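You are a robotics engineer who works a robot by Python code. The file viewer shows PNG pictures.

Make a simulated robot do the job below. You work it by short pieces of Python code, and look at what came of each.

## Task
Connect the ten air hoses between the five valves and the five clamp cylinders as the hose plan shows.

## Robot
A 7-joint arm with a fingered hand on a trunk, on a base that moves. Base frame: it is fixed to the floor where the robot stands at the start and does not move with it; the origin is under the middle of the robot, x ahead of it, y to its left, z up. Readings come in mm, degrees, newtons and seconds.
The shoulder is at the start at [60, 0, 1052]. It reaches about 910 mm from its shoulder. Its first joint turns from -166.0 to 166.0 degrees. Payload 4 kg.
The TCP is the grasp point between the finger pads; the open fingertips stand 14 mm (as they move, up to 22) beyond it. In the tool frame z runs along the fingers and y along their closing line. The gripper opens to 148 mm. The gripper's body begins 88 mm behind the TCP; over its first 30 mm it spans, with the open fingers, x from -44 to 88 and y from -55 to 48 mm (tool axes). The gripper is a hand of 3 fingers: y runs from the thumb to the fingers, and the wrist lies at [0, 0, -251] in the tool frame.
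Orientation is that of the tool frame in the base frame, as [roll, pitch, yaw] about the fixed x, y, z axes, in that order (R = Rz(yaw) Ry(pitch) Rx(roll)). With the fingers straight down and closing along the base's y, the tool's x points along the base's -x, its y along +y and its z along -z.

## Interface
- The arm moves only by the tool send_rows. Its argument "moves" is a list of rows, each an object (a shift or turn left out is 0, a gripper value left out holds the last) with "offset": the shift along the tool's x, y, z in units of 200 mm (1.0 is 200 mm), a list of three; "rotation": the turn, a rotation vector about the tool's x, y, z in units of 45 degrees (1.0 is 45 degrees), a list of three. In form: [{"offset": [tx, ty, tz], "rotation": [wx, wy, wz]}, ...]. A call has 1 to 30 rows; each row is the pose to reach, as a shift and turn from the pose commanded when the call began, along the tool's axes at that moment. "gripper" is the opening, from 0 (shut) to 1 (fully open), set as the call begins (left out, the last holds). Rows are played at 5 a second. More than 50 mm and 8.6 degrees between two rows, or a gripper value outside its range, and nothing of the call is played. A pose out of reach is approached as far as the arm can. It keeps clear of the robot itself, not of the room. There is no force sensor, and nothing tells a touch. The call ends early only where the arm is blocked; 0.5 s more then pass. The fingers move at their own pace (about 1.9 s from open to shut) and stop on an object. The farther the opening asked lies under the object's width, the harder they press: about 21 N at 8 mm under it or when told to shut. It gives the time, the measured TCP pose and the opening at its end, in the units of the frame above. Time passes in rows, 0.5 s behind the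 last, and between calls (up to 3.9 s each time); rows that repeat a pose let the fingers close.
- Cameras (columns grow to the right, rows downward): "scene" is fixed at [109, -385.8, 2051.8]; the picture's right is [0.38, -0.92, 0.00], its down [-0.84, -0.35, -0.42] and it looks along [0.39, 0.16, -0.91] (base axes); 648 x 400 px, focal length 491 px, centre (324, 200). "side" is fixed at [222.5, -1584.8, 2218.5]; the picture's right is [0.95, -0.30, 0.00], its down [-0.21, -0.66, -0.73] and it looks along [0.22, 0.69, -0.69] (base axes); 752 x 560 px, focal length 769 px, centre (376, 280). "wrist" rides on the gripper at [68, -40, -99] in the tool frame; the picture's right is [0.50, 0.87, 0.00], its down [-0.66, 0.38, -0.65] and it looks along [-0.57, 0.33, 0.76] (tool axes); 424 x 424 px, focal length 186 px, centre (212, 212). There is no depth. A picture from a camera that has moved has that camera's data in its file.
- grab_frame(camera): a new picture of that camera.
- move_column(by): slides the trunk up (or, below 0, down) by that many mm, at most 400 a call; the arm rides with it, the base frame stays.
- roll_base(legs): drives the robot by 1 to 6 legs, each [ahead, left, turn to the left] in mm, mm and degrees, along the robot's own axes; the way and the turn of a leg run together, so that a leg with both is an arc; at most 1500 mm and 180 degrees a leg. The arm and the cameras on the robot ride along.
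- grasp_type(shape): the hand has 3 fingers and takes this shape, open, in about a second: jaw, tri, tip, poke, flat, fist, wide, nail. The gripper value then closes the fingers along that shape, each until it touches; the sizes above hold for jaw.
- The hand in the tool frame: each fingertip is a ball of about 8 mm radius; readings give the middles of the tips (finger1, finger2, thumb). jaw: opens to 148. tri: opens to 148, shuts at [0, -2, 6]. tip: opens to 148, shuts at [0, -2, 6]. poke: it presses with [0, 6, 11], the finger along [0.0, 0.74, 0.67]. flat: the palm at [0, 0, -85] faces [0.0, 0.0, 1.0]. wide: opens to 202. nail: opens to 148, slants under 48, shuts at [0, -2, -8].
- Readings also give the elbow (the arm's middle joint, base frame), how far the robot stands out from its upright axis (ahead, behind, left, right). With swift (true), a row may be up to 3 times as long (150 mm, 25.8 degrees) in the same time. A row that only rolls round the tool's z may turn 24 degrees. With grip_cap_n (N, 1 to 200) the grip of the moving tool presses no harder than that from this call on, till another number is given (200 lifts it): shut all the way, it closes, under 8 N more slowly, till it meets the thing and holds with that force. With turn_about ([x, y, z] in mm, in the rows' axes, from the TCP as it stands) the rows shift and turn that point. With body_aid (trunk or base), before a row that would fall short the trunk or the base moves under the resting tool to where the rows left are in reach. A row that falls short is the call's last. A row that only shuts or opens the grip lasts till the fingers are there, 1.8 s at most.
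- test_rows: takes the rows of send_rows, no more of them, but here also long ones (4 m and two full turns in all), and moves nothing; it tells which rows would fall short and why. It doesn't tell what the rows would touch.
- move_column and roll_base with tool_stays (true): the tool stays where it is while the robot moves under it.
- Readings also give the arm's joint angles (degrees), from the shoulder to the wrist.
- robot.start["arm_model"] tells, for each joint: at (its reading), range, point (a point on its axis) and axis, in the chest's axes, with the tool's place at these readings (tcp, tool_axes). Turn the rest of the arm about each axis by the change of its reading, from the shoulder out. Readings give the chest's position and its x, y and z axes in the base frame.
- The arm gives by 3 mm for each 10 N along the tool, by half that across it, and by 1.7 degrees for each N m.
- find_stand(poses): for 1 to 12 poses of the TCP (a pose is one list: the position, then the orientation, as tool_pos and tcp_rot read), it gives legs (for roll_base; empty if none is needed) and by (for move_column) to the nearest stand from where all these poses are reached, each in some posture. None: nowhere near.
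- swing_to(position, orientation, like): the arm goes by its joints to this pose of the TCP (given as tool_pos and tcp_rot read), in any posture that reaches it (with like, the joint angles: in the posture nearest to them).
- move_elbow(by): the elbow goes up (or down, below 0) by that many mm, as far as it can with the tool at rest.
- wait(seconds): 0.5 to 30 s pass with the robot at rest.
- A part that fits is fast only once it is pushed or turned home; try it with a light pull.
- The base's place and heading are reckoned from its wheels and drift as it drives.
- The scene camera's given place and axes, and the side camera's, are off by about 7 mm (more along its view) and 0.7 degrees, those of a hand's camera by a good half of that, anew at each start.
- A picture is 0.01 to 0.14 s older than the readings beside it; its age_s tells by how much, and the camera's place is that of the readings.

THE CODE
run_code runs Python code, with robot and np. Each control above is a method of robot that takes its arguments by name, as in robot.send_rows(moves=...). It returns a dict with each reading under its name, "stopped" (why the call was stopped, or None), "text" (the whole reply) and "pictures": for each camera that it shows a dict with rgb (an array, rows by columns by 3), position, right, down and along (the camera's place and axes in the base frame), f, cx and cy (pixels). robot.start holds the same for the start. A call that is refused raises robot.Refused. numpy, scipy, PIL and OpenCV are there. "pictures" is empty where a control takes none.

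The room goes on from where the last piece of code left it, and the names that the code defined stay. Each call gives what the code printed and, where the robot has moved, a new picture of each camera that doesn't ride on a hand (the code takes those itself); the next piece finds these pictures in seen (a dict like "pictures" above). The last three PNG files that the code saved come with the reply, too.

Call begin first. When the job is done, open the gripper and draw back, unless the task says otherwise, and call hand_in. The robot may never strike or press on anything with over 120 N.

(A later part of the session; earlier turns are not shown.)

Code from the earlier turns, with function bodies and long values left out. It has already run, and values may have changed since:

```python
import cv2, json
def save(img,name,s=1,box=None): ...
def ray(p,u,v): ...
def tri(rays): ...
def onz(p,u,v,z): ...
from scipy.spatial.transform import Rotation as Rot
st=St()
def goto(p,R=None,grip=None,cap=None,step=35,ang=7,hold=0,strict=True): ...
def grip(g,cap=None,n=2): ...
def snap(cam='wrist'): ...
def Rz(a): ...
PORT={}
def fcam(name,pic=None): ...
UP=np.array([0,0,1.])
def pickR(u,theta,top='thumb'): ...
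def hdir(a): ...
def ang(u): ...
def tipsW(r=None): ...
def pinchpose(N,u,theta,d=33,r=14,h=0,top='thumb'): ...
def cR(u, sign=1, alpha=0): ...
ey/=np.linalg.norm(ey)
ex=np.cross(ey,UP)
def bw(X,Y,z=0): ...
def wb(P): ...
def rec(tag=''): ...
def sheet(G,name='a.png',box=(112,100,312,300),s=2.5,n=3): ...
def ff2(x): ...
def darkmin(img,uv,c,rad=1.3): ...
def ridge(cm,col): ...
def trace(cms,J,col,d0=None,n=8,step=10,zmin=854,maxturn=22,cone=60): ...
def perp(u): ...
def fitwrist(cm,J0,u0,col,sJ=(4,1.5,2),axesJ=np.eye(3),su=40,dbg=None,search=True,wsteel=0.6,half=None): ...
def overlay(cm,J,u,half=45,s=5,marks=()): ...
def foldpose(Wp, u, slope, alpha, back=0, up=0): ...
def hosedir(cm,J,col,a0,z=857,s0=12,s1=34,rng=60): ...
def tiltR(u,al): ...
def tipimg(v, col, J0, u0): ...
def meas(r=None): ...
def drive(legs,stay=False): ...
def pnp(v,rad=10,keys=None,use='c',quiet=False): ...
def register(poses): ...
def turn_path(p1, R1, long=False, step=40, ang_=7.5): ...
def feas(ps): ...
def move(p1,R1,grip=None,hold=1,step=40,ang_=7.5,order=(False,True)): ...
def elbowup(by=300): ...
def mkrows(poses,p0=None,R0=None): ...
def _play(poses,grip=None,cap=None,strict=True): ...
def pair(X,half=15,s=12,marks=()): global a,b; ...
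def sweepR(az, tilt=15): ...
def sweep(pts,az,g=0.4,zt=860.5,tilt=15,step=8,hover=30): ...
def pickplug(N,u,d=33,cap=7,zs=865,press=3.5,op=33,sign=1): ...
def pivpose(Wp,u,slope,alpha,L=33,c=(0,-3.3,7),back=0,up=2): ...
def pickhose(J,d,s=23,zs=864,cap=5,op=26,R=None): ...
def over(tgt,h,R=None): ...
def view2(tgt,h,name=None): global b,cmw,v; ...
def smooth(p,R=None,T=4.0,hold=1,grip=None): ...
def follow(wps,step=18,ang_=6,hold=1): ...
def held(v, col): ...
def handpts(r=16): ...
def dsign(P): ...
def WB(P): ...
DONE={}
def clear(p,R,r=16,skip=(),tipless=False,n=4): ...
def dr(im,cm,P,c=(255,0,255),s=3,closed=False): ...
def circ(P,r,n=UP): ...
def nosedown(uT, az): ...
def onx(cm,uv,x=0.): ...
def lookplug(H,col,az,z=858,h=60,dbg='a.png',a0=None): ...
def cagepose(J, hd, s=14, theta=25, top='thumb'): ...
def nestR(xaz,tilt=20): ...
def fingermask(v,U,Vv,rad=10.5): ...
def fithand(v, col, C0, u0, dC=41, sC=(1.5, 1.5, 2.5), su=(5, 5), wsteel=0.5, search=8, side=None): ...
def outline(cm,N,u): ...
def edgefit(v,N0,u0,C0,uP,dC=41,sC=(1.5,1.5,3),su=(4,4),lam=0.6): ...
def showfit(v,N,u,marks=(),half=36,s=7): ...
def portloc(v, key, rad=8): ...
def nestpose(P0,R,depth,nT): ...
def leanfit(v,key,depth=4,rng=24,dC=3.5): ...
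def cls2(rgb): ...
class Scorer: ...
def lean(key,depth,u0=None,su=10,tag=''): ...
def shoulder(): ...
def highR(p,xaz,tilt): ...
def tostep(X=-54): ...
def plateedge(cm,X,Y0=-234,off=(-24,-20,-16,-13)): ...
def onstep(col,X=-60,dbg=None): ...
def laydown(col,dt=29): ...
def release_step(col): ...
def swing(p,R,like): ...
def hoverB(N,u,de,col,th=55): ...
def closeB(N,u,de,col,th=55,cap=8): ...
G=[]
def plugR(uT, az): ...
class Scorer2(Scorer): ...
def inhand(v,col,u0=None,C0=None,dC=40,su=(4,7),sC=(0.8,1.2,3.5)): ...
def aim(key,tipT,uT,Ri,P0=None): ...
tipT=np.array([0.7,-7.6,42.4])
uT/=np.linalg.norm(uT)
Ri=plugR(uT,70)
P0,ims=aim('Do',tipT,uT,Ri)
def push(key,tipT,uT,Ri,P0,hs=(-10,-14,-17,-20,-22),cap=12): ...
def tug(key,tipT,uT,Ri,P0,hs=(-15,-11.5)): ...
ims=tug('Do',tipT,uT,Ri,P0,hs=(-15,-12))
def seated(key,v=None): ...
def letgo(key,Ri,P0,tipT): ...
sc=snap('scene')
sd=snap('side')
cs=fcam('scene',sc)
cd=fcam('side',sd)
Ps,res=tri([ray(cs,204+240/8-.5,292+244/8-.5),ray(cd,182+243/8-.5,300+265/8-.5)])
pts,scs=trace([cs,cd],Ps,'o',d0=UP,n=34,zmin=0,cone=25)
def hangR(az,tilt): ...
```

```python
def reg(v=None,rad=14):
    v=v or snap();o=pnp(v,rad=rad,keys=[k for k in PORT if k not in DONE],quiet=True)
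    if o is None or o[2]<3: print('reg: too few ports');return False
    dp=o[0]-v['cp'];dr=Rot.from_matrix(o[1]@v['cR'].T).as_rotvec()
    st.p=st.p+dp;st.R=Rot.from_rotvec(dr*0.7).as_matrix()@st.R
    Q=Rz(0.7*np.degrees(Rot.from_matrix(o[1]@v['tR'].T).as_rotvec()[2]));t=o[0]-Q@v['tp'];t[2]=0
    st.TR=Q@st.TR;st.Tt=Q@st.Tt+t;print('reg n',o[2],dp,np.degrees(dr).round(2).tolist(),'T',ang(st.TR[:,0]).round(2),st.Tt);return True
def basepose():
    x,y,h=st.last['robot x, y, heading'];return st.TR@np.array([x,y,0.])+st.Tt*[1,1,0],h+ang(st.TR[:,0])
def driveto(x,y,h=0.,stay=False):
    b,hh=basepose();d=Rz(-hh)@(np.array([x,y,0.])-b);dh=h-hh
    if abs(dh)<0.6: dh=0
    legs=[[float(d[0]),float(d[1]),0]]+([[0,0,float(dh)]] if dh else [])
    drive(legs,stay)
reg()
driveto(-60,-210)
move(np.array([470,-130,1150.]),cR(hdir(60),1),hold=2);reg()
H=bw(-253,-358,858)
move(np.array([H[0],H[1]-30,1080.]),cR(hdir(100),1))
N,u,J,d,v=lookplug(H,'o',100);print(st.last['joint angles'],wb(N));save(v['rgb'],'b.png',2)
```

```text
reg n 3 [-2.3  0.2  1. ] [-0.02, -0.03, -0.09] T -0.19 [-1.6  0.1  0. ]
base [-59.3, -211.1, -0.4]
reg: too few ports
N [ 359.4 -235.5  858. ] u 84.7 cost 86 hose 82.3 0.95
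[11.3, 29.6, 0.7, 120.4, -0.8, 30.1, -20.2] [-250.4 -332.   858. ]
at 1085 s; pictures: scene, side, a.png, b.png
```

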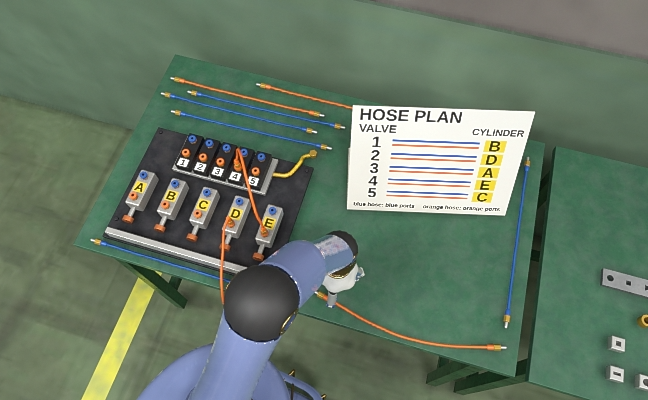

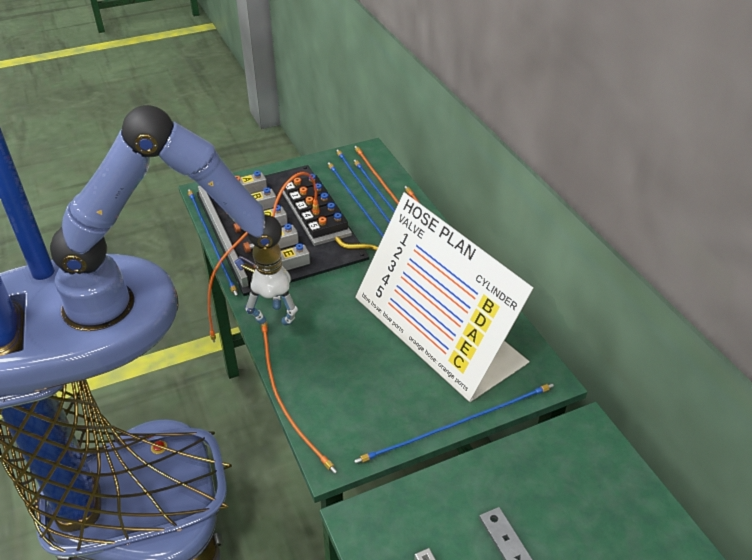

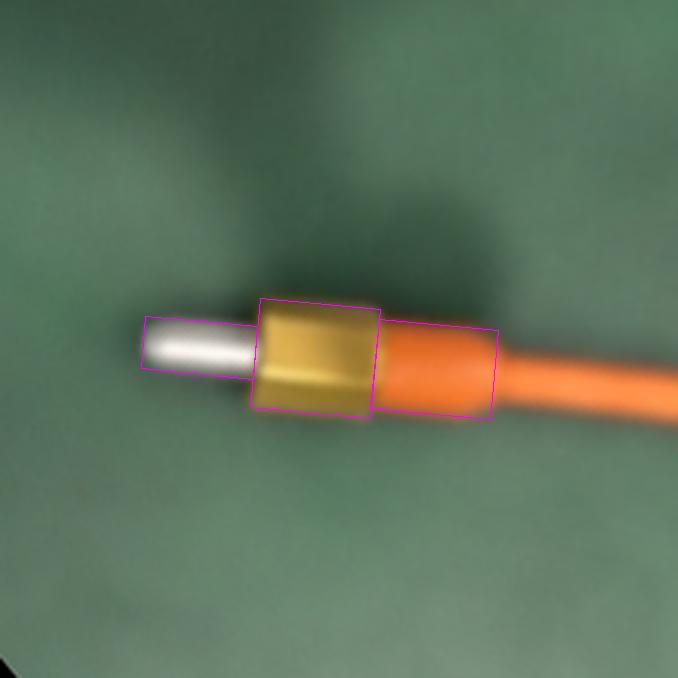

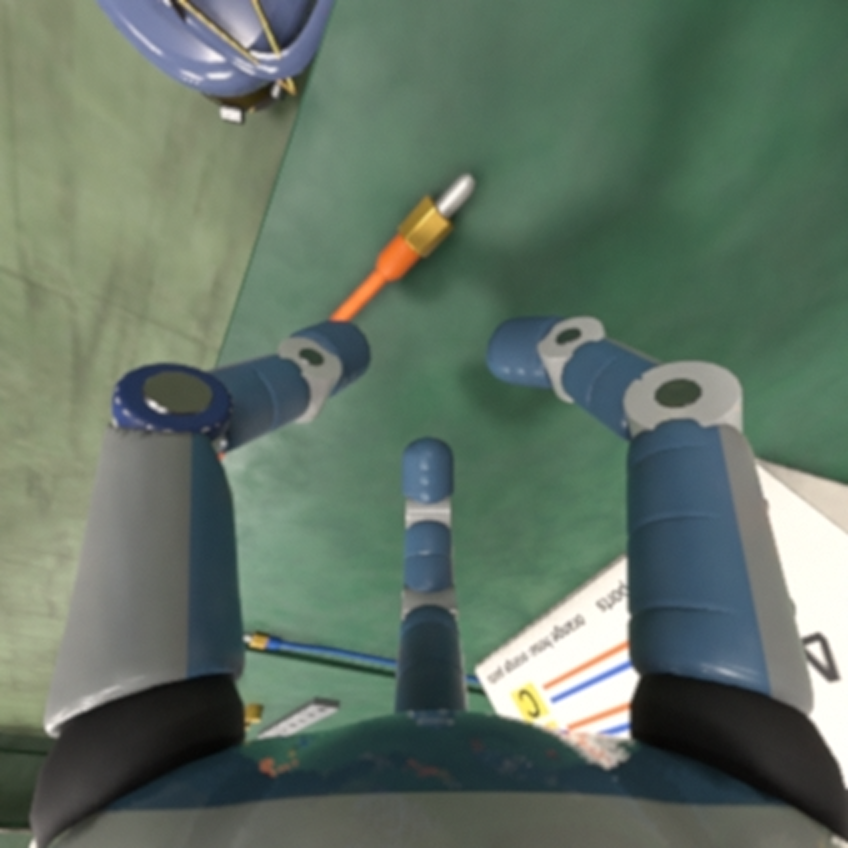

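```python
def grab(J,d,col,s=23):
    pickhose(J,d,s=s);goto(st.p+UP*18,st.R,step=6,hold=0);goto(st.p+UP*53,st.R,step=12,hold=2);rec('up');h=held(G[-1],col);print('held',round(h,2));return h>0.5
G=[]
if grab(J,d,'o'):
    Ru=cR(ey,1);follow([(bw(-130,-345,935),cR(hdir(80),1)),(bw(-62,-290,935),Ru),(bw(-54,-222,935),Ru)],step=14,hold=3);rec('step');reg(G[-1])
sheet(G,box=(112,80,312,280),s=2.3,n=3)
```

```text
down gap 25.9 tips [[18.9, 10.2, 5.6], [-17.4, 11.1, 6.1], [0.6, -20.5, 6.0]] e [ 0.3 -1.3  1.3] tipz [859.7 859.1 859.4]
shut gap 0.3 tips [[10.5, 7.4, 7.6], [-10.5, 7.2, 8.3], [0.0, -10.8, 6.3]] e [-0.5 -0.2  1.5] tipz [857.9 857.2 859.2]
up gap 0.2 tips [[10.0, 5.9, 7.0], [-7.4, 6.9, 7.9], [-0.1, -9.9, 8.4]] e [ 0.2 -1.   1.6] tipz [929.6 928.7 928.2]
held 1.0
step gap 0.2 tips [[10.9, 7.1, 5.6], [-7.4, 6.9, 7.9], [-0.1, -9.9, 8.4]] e [ 1.1  0.  -1.3] tipz [928.1 925.8 925.3]
reg: too few ports
at 1098 s; pictures: scene, side, a.png
```

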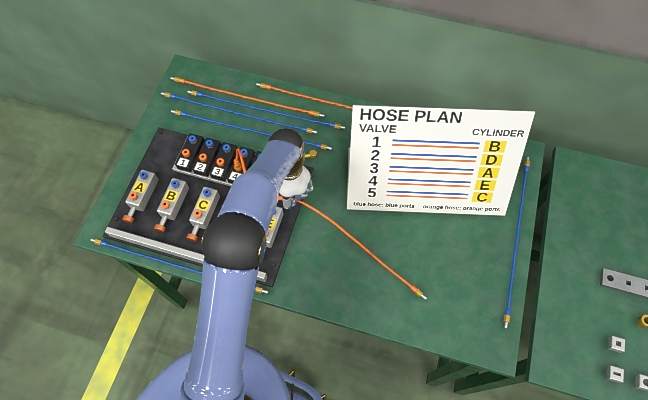

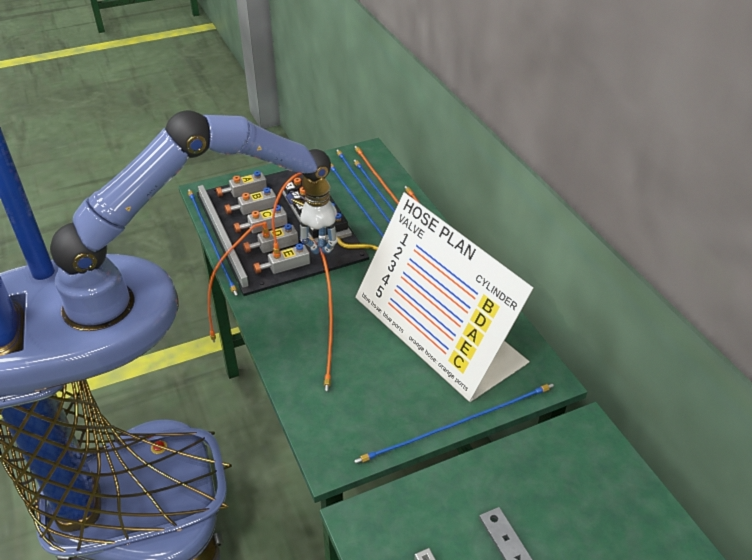

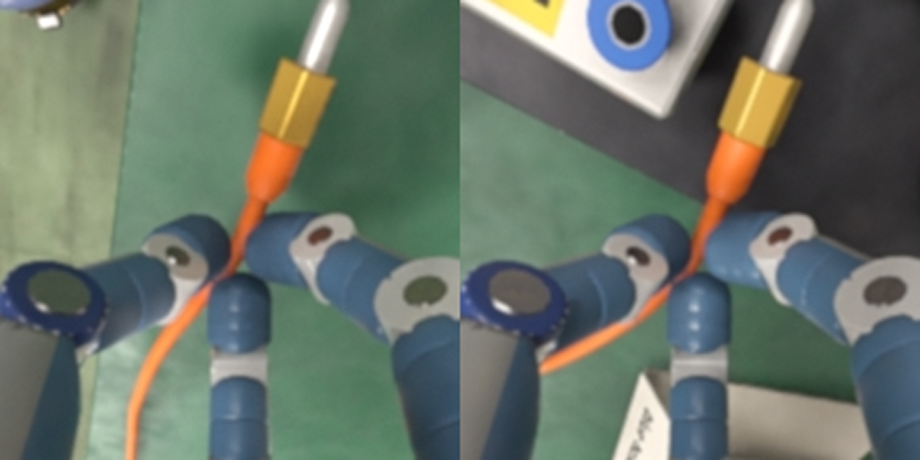

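```python
G=[];N,u,de=laydown('o');N,u,de=release_step('o');sheet(G,box=(112,60,312,280),s=2.5,n=3)
```

```text
tip -65.1 -205.1 ang 7.6 edge -233.0 d 28.2 cost 199
tip -61.9 -202.8 ang 0.3 edge -233.1 d 30.3 cost 156
at 1106 s; pictures: scene, side, b.png, a.png
```

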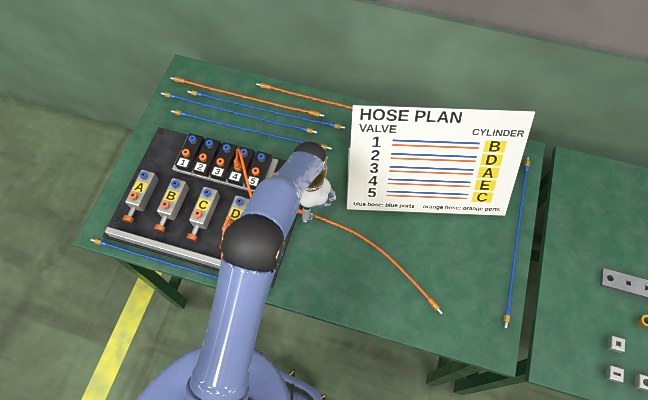

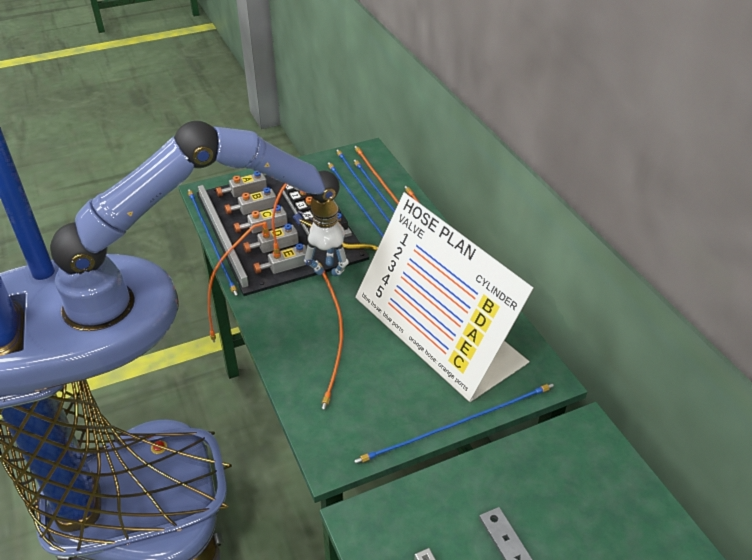

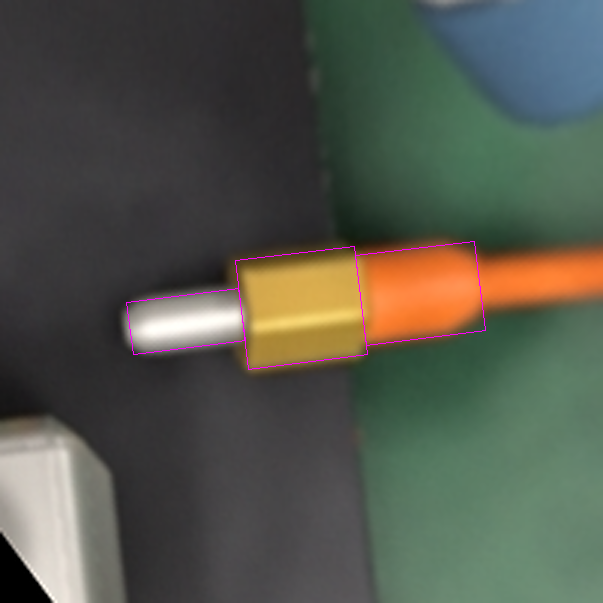

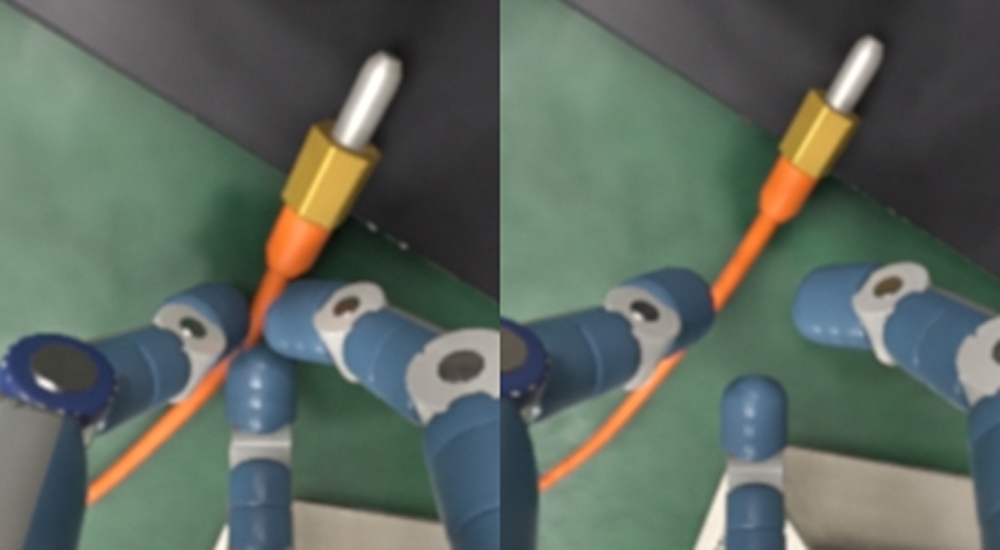

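```python
def closeB(N,u,de,col,th=55,cap=8,h=-4.8):
    t,Rg=pinchpose(N,u,th,d=de+10.3,r=11.3,h=h,top='thumb')
    goto(t+UP*7,Rg,step=5,hold=0);goto(t,Rg,step=2.5,hold=2);rec('down')
    grip(0,cap=cap,n=6);rec('shut');print(WB(tipsW()).round(1).tolist())
    goto(st.p+UP*8-u*2,Rg,step=2,hold=0);goto(st.p+UP*40,Rg,step=8,hold=2);rec('up')
    return Rg.T@u
G=[];goto(st.p+UP*45,st.R,step=20);N2,u2=hoverB(N,u,de,'o')
if np.linalg.norm(N2-N)<5:
    G=[];uT=closeB(N2,u2,de,'o');sheet(G,box=(132,110,292,270),s=2.8,n=3)
    tipT,uT,im=inhand(G[-1],'o');save(im,'c.png')
```

```text
clear (14.1, 'plate')
plug shift [-1.7  2.9  0.2  0.5 -0.2] score 57 e [ 1.4 -0.3 -0.3] pnp False
down gap 22.4 tips [[16.6, 9.8, 5.5], [-16.7, 9.8, 6.5], [0.2, -20.0, 6.9]] e [ 1.  -1.2  0.5] tipz [860.6 860.  884.2]
shut gap 11.8 tips [[10.0, 6.8, 6.0], [-8.3, 5.8, 5.1], [0.1, -15.3, 6.2]] e [-0.1 -2.5 -0.3] tipz [862.  863.3 880. ]
[[-53.3, -243.5, 862.0], [-71.6, -243.9, 863.3], [-63.3, -230.8, 880.0]]
up gap 11.1 tips [[10.2, 6.3, 6.5], [-9.0, 5.1, 5.4], [0.1, -15.3, 6.2]] e [ 1.3 -1.7 -0.1] tipz [910.3 912.  928.3]
inhand tip [  2.3 -16.8  38.6] u [0.06, -0.46, 0.88] x [-0.9 -1.3 -1.3  3.7  0.5] score 49
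at 1120 s; pictures: scene, side, b.png, a.png, c.png
```

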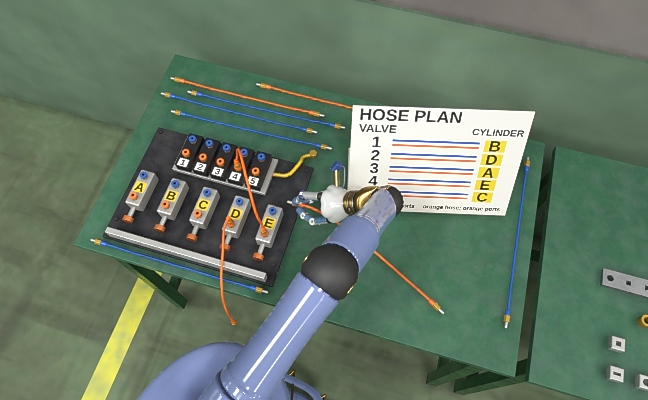

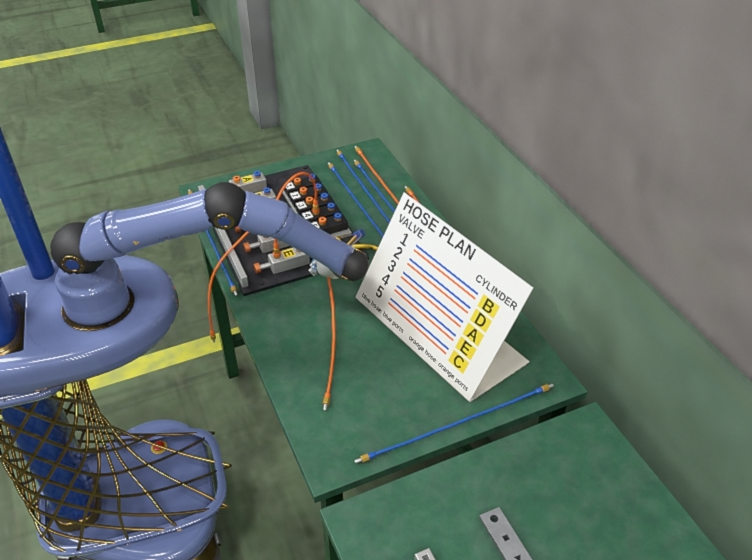

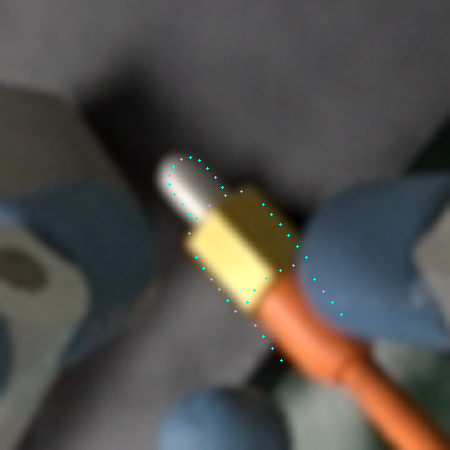

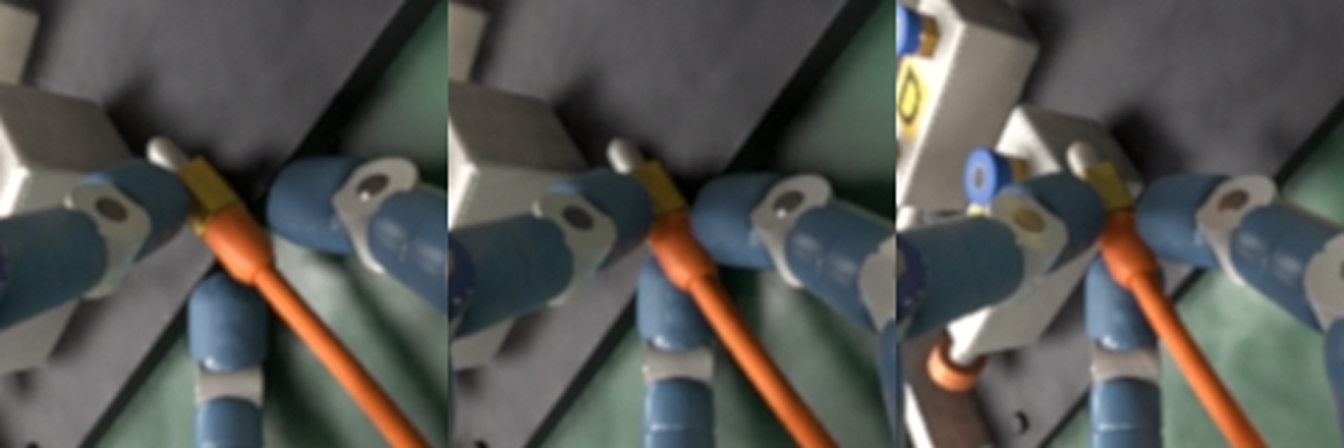

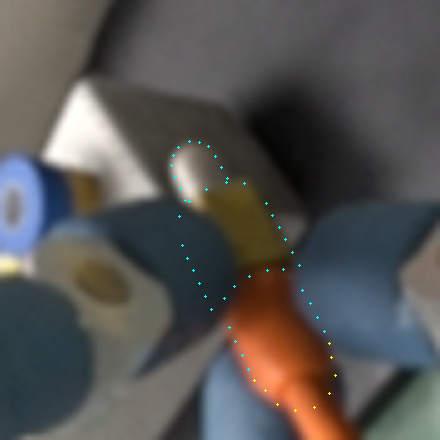

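```python
def liftout(col,uT,az=70):
    Rh=pickR(hdir(35),50)
    follow([(np.array([525,-200,1020.]),pickR(hdir(80),55)),(np.array([510,-320,1220.]),Rh)],step=16,hold=0)
    smooth(np.array([510,-340,1375.]),Rh,T=2.2,hold=1);rec('high')
    driveto(-370,-210)
    b,_=basepose();Ri=plugR(uT,az);smooth(np.array([185,-260,1080.]),Ri,T=4,hold=3);rec('front');print(st.last['joint angles'])
    return inhand(G[-1],col,u0=uT)
G=[];tipT,uT,im=liftout('o',uT);save(im,'a.png')
```

```text
high gap 11.4 tips [[8.8, 7.0, 5.0], [-7.1, 6.5, 4.8], [0.3, -13.8, 6.0]] e [1.3 0.4 0.4] tipz [1366.8 1367.3 1382.1]
base [-360.7, -212.3, -0.1]
front gap 9.4 tips [[8.2, 6.9, 4.8], [-7.1, 3.8, 4.8], [-1.1, -14.2, 5.6]] e [ 1.4  1.7 -0.6] tipz [1077.8 1077.3 1068. ]
[-10.7, 38.3, -7.3, 75.4, -18.6, 82.4, 119.9]
inhand tip [ 7.2 -8.3 45.5] u [0.18, -0.21, 0.96] x [-0.6 -0.7  2.6  6.1 15.4] score 38
at 1139 s; pictures: scene, side, a.png
```

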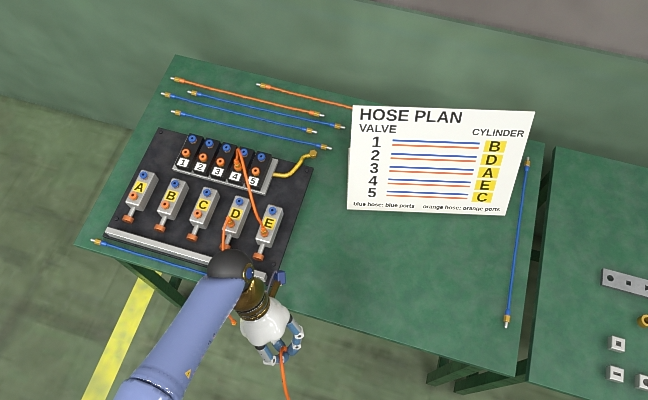

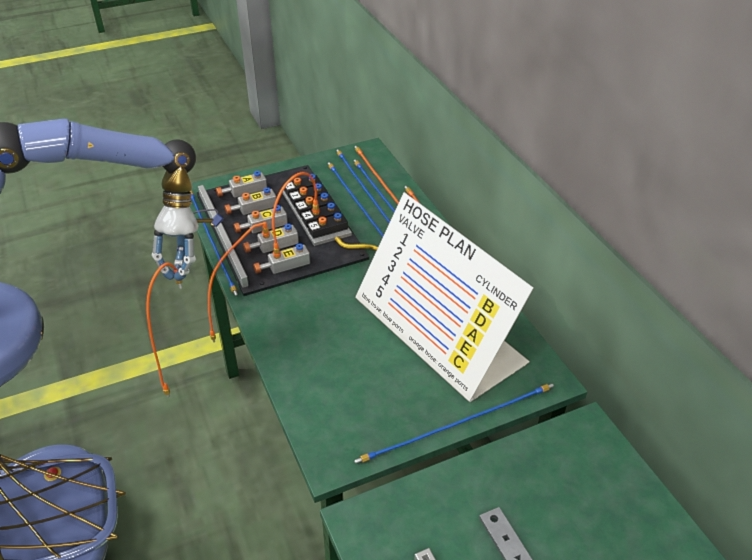

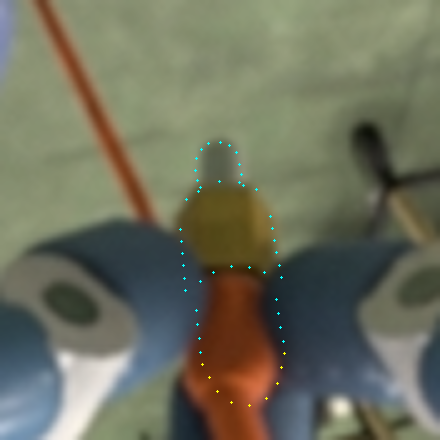

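```python
def approach(key,tipT,uT,az=70,dy=-15):
    X,Y,_=wb(PORT[key]);col=key[1];Ri=plugR(uT,az)
    tgt=bw(-415,Y+dy,1075);b,_=basepose()
    driveto(b[0]+tgt[0]-st.p[0],b[1]+tgt[1]-st.p[1]);goto(tgt,Ri,hold=2);rec('front')
    tipT,uT,im=inhand(G[-1],col,u0=uT,su=(7,7));Ri=plugR(uT,az)
    b,_=basepose();driveto(b[0]+ex[0]*(X+415-70),b[1]+ex[1]*(X+415-70))
    pi=PORT[key]+UP*30-Ri@tipT;print(clear(pi,Ri,12,n=3),clear(pi-UP*45,Ri,12,n=3))
    smooth(pi,Ri,T=2.2,hold=2);rec('over');print(st.last['joint angles'])
    t2,u2,im2=inhand(G[-1],col,u0=uT,su=(4,4));reg(G[-1]);return tipT,uT,t2,u2,[im,im2]
tipT,uT,t2,u2,ims=approach('Co',tipT,uT);save(np.hstack(ims),'a.png');save(G[-1]['rgb'],'b.png',2)
```

```text
base [-382.5, 108.5, -0.5]
front gap 9.9 tips [[8.2, 6.9, 4.8], [-7.1, 3.8, 4.8], [0.8, -13.8, 4.3]] e [0.9 1.2 0.9] tipz [1071.3 1073.3 1068.8]
inhand tip [ 9.2 -9.  45.2] u [0.22, -0.21, 0.95] x [-0.7 -2.   2.6  2.7  0. ] score 45
base [-197.1, 129.3, 0.2]
[('pCo', 59.8), ('plugDo', 71.4), ('cylC', 74.0)] [('pCo', 14.8), ('cylC', 29.0), ('rodC', 43.5)]
over gap 0.0 tips [[4.8, 3.2, 9.9], [-5.0, 3.4, 8.4], [0.0, -6.3, 8.8]] e [-0.7  1.1 -0.5] tipz [983.  986.6 983.1]
[-1.7, 59.1, -3.0, 48.7, -3.9, 88.7, 111.9]
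inhand tip [ 6.  -9.3 49.3] u [0.12, -0.17, 0.98] x [-0.1 -1.3  5.7 -5.8  2.3] score 7
reg n 3 [-3.3  0.5  0.3] [0.23, -0.07, -0.13] T -0.19 [-4.2 -0.5  0. ]
at 1158 s; pictures: scene, side, a.png, b.png
```

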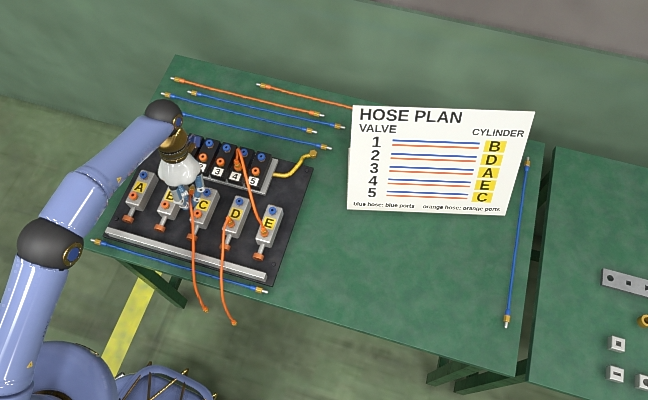

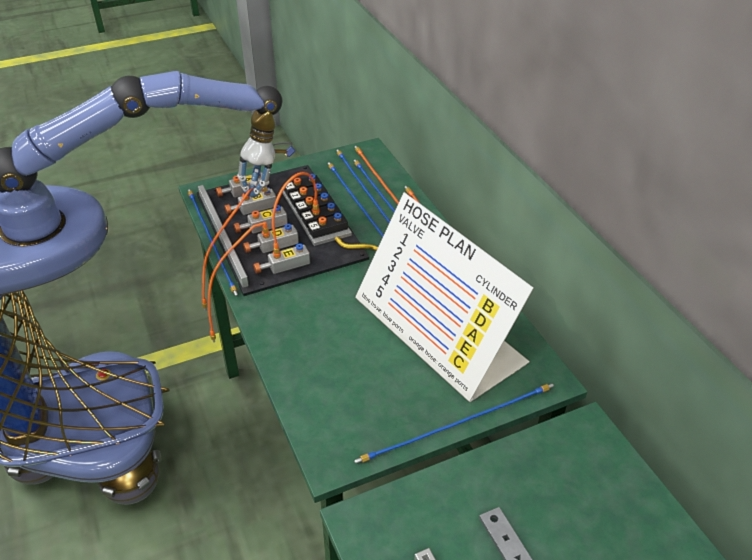

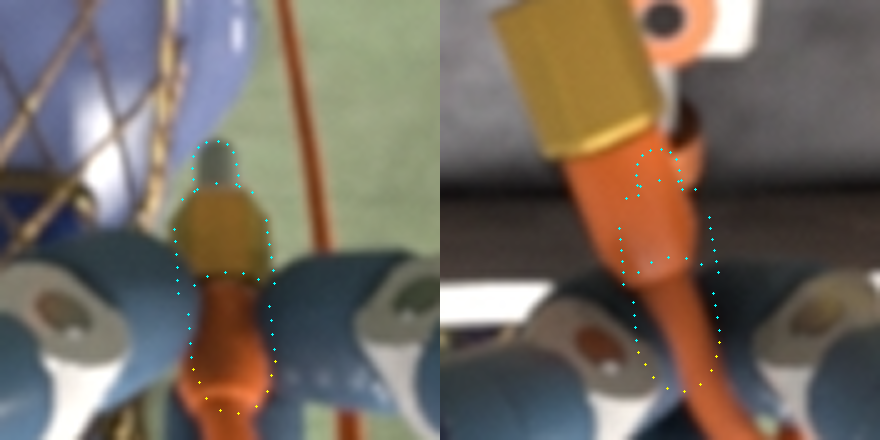

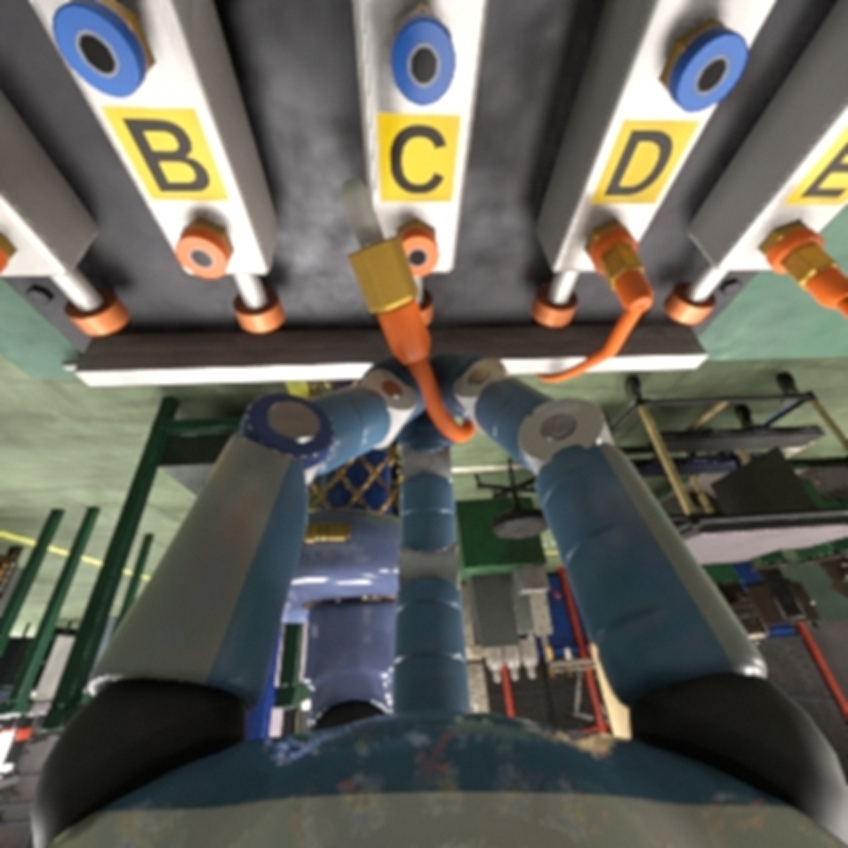

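```python
G=[];R0=st.R.copy()
smooth(np.array([265,105,1110.]),R0,T=2.2,hold=0);rec('out')
p=np.array([255,100,1345.]);smooth(p,highR(p,-20,22),T=2.6,hold=0);rec('high');print(st.last['joint angles'])
sheet(G,box=(112,60,312,260),s=2.3,n=3)
driveto(-40,-300);rec('moved');print(st.p)
sheet(G,box=(112,60,312,260),s=2.3,n=3)
```

```text
out gap 0.0 tips [[4.4, 4.2, 7.9], [-4.8, 2.1, 8.0], [-0.1, -5.4, 6.8]] e [ 0.1  0.4 -0.7] tipz [1101.7 1103.2 1101.7]
high gap 0.0 tips [[4.4, 4.2, 7.9], [-4.8, 2.1, 8.0], [-0.1, -5.4, 6.8]] e [-1.   1.4  1. ] tipz [1339.8 1336.6 1340.2]
[-3.1, -7.7, -5.8, 89.0, -1.3, 76.6, 107.2]
base [-40.0, -313.1, -0.0]
moved gap 0.0 tips [[4.4, 4.2, 7.9], [-4.8, 2.1, 8.0], [-0.1, -5.4, 6.8]] e [0. 0. 0.] tipz [1338.5 1335.2 1338.8]
[ 411.7 -339.1 1344.6]
at 1173 s; pictures: scene, side, a.png
```

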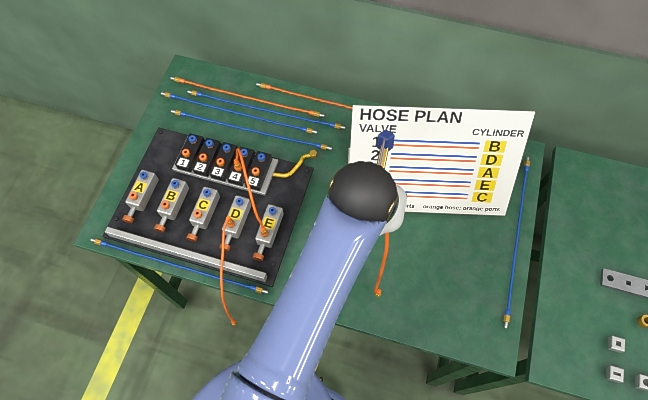

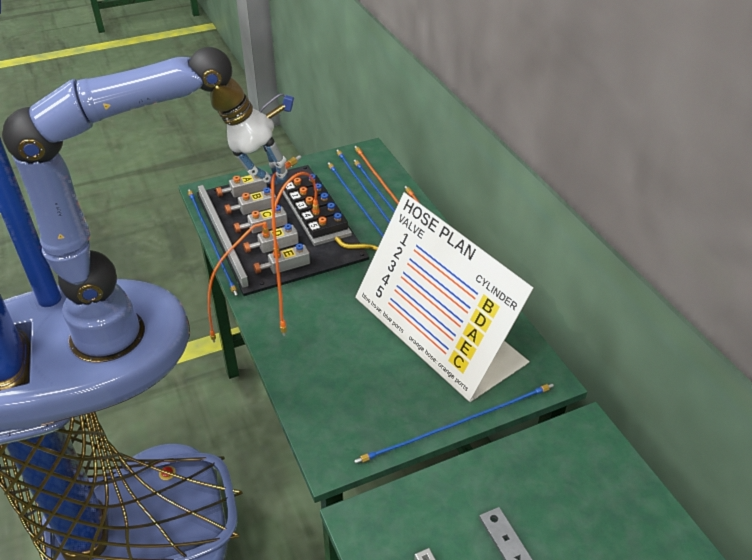

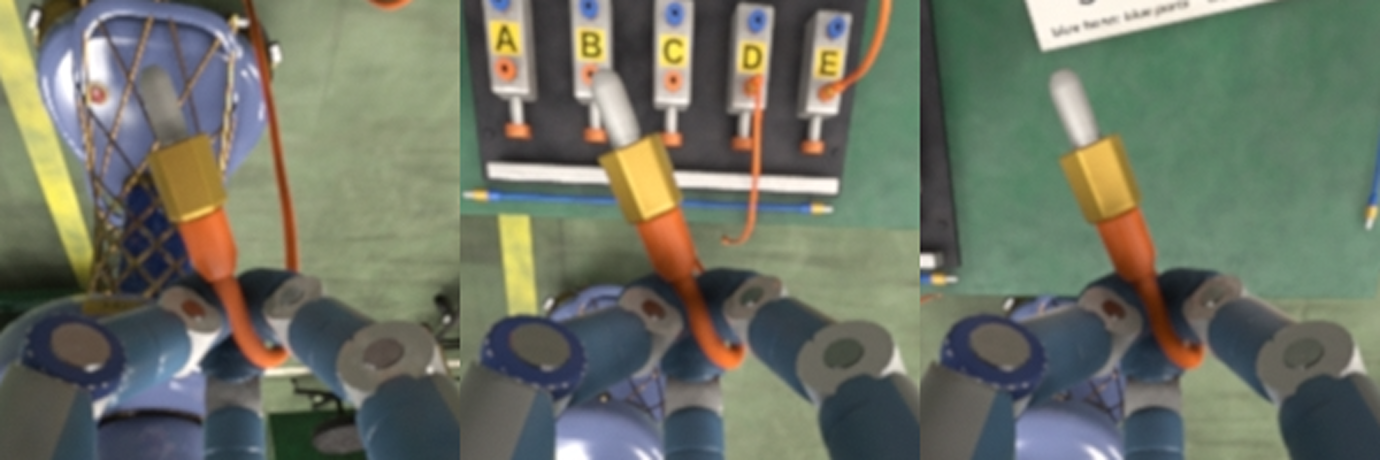

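```python
G=[]
p=np.array([490,-240,1335.]);smooth(p,highR(p,20,22),T=2.5,hold=2)
p=np.array([492,-255,1240.]);smooth(p,highR(p,40,15),T=2,hold=0)
p1=np.array([495,-420,1120.]);p2=np.array([500,-560,970.])
follow([(p1,highR(p1,90,8)),(p2,cR(hdir(140),1)),(np.array([505,-610,900.]),cR(hdir(155),1)),(np.array([505,-612,876.]),cR(hdir(155),1))],step=14,hold=2);rec('low')
grip(0.45,n=6);rec('open');goto(st.p+UP*90,st.R,step=12,hold=1);rec('up')
sheet(G,box=(62,30,362,330),s=1.5,n=3)
```

```text
low gap 0.0 tips [[4.4, 4.2, 7.9], [-4.8, 2.1, 8.0], [-0.1, -5.4, 6.8]] e [0.4 0.9 0.7] tipz [868.8 868.7 869.9]
open gap 66.2 tips [[36.0, 19.9, 6.3], [-35.9, 20.4, 5.7], [0.3, -41.8, 6.6]] e [0.5 0.9 0.9] tipz [870.6 871.3 870.2]
up gap 66.2 tips [[36.0, 19.9, 6.3], [-35.9, 20.4, 5.7], [0.3, -41.8, 6.6]] e [-0.3  2.   0.4] tipz [960.1 960.8 959.7]
at 1197 s; pictures: scene, side, a.png
```

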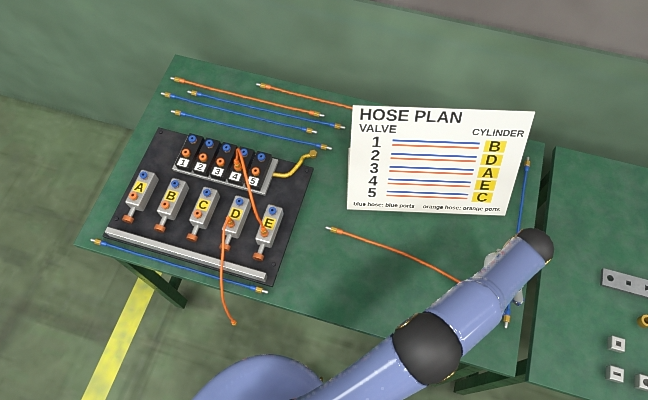

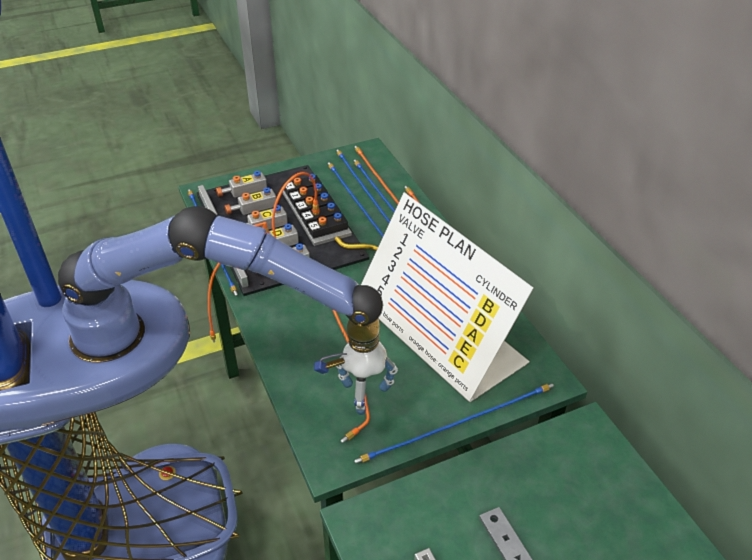

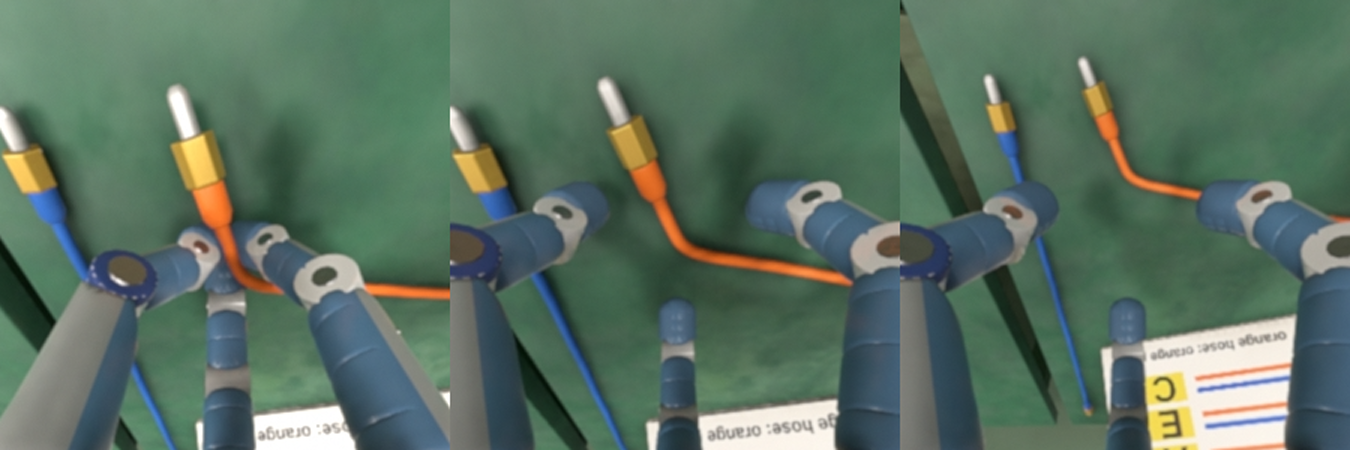

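```python
sc=snap('scene');cs=fcam('scene',sc);H=onz(cs,332,230,858);print(H)
move(np.array([H[0],H[1]-40,1000.]),cR(hdir(75),1))
N,u,J,d,v=lookplug(H,'o',75,dbg='b.png');G=[]
if grab(J,d,'o'):
    Ru=cR(ey,1);follow([(bw(-58,-300,935),Ru),(bw(-54,-222,935),Ru)],step=14,hold=3);rec('step')
sheet(G,box=(112,80,312,280),s=2.3,n=3)
```

```text
[ 526.4 -220.6  858. ]
N [ 526.  -196.2  858. ] u 96.4 cost 75 hose 94.3 0.99
down gap 26.5 tips [[18.7, 10.4, 5.7], [-18.6, 10.8, 6.0], [0.2, -20.5, 5.6]] e [-1.8  2.1  2.3] tipz [860.7 860.2 860.7]
shut gap 0.0 tips [[9.8, 6.2, 7.2], [-8.9, 6.3, 7.9], [0.1, -8.5, 8.3]] e [-1.2  2.3  2.6] tipz [859.5 858.6 858.3]
up gap 0.0 tips [[5.4, 5.0, 5.9], [-8.9, 6.3, 7.9], [-0.2, -8.6, 6.6]] e [-2.3  2.3  1.2] tipz [930.3 928.2 929.6]
held 1.0
step gap 0.0 tips [[5.4, 5.0, 5.9], [-8.2, 6.2, 8.5], [-0.2, -8.6, 6.6]] e [-2.2  2.5  1.9] tipz [931.  928.4 930.3]
at 1213 s; pictures: scene, side, b.png, a.png
```

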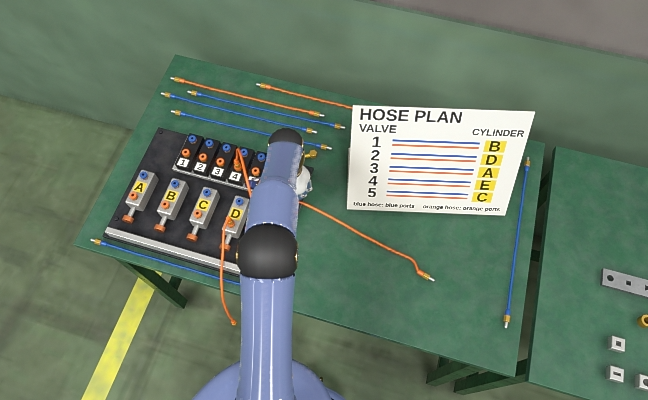

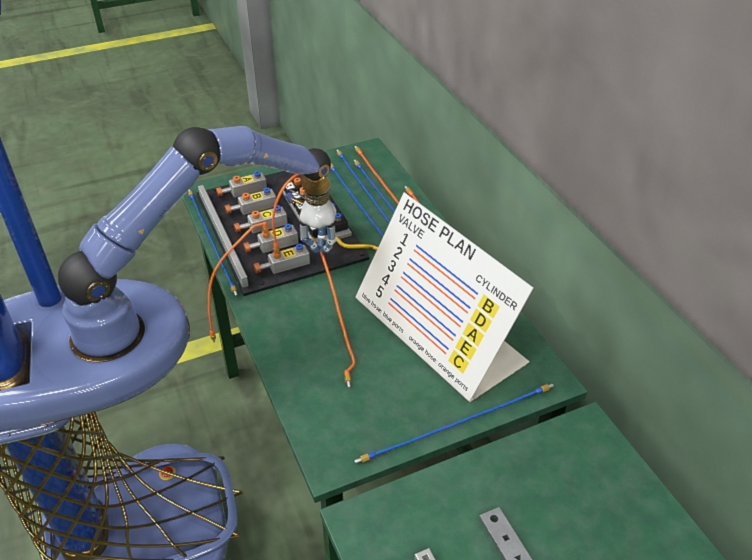

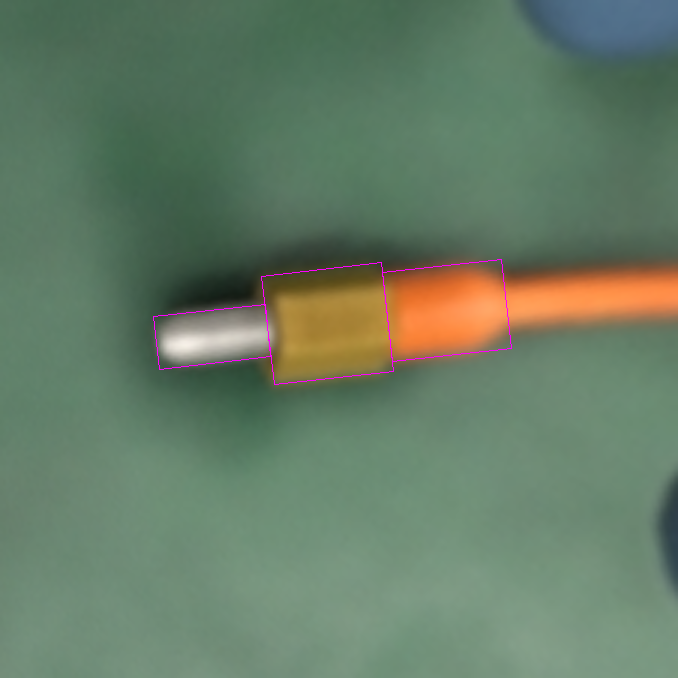

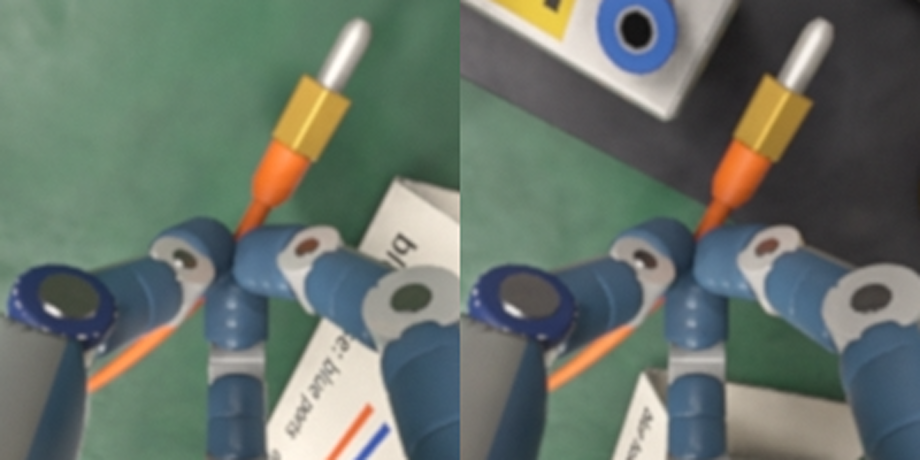

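```python
G=[];N,u,de=laydown('o',dt=25.5);N,u,de=release_step('o');sheet(G,box=(112,60,312,280),s=2.5,n=3)
```

```text
tip -58.7 -205.2 ang 0.8 edge -232.1 d 26.8 cost 158
tip -59.3 -206.7 ang 1.5 edge -232.5 d 25.7 cost 163
tip -60.8 -207.4 ang 2.2 edge -233.3 d 25.9 cost 151
at 1221 s; pictures: scene, side, b.png, a.png
```

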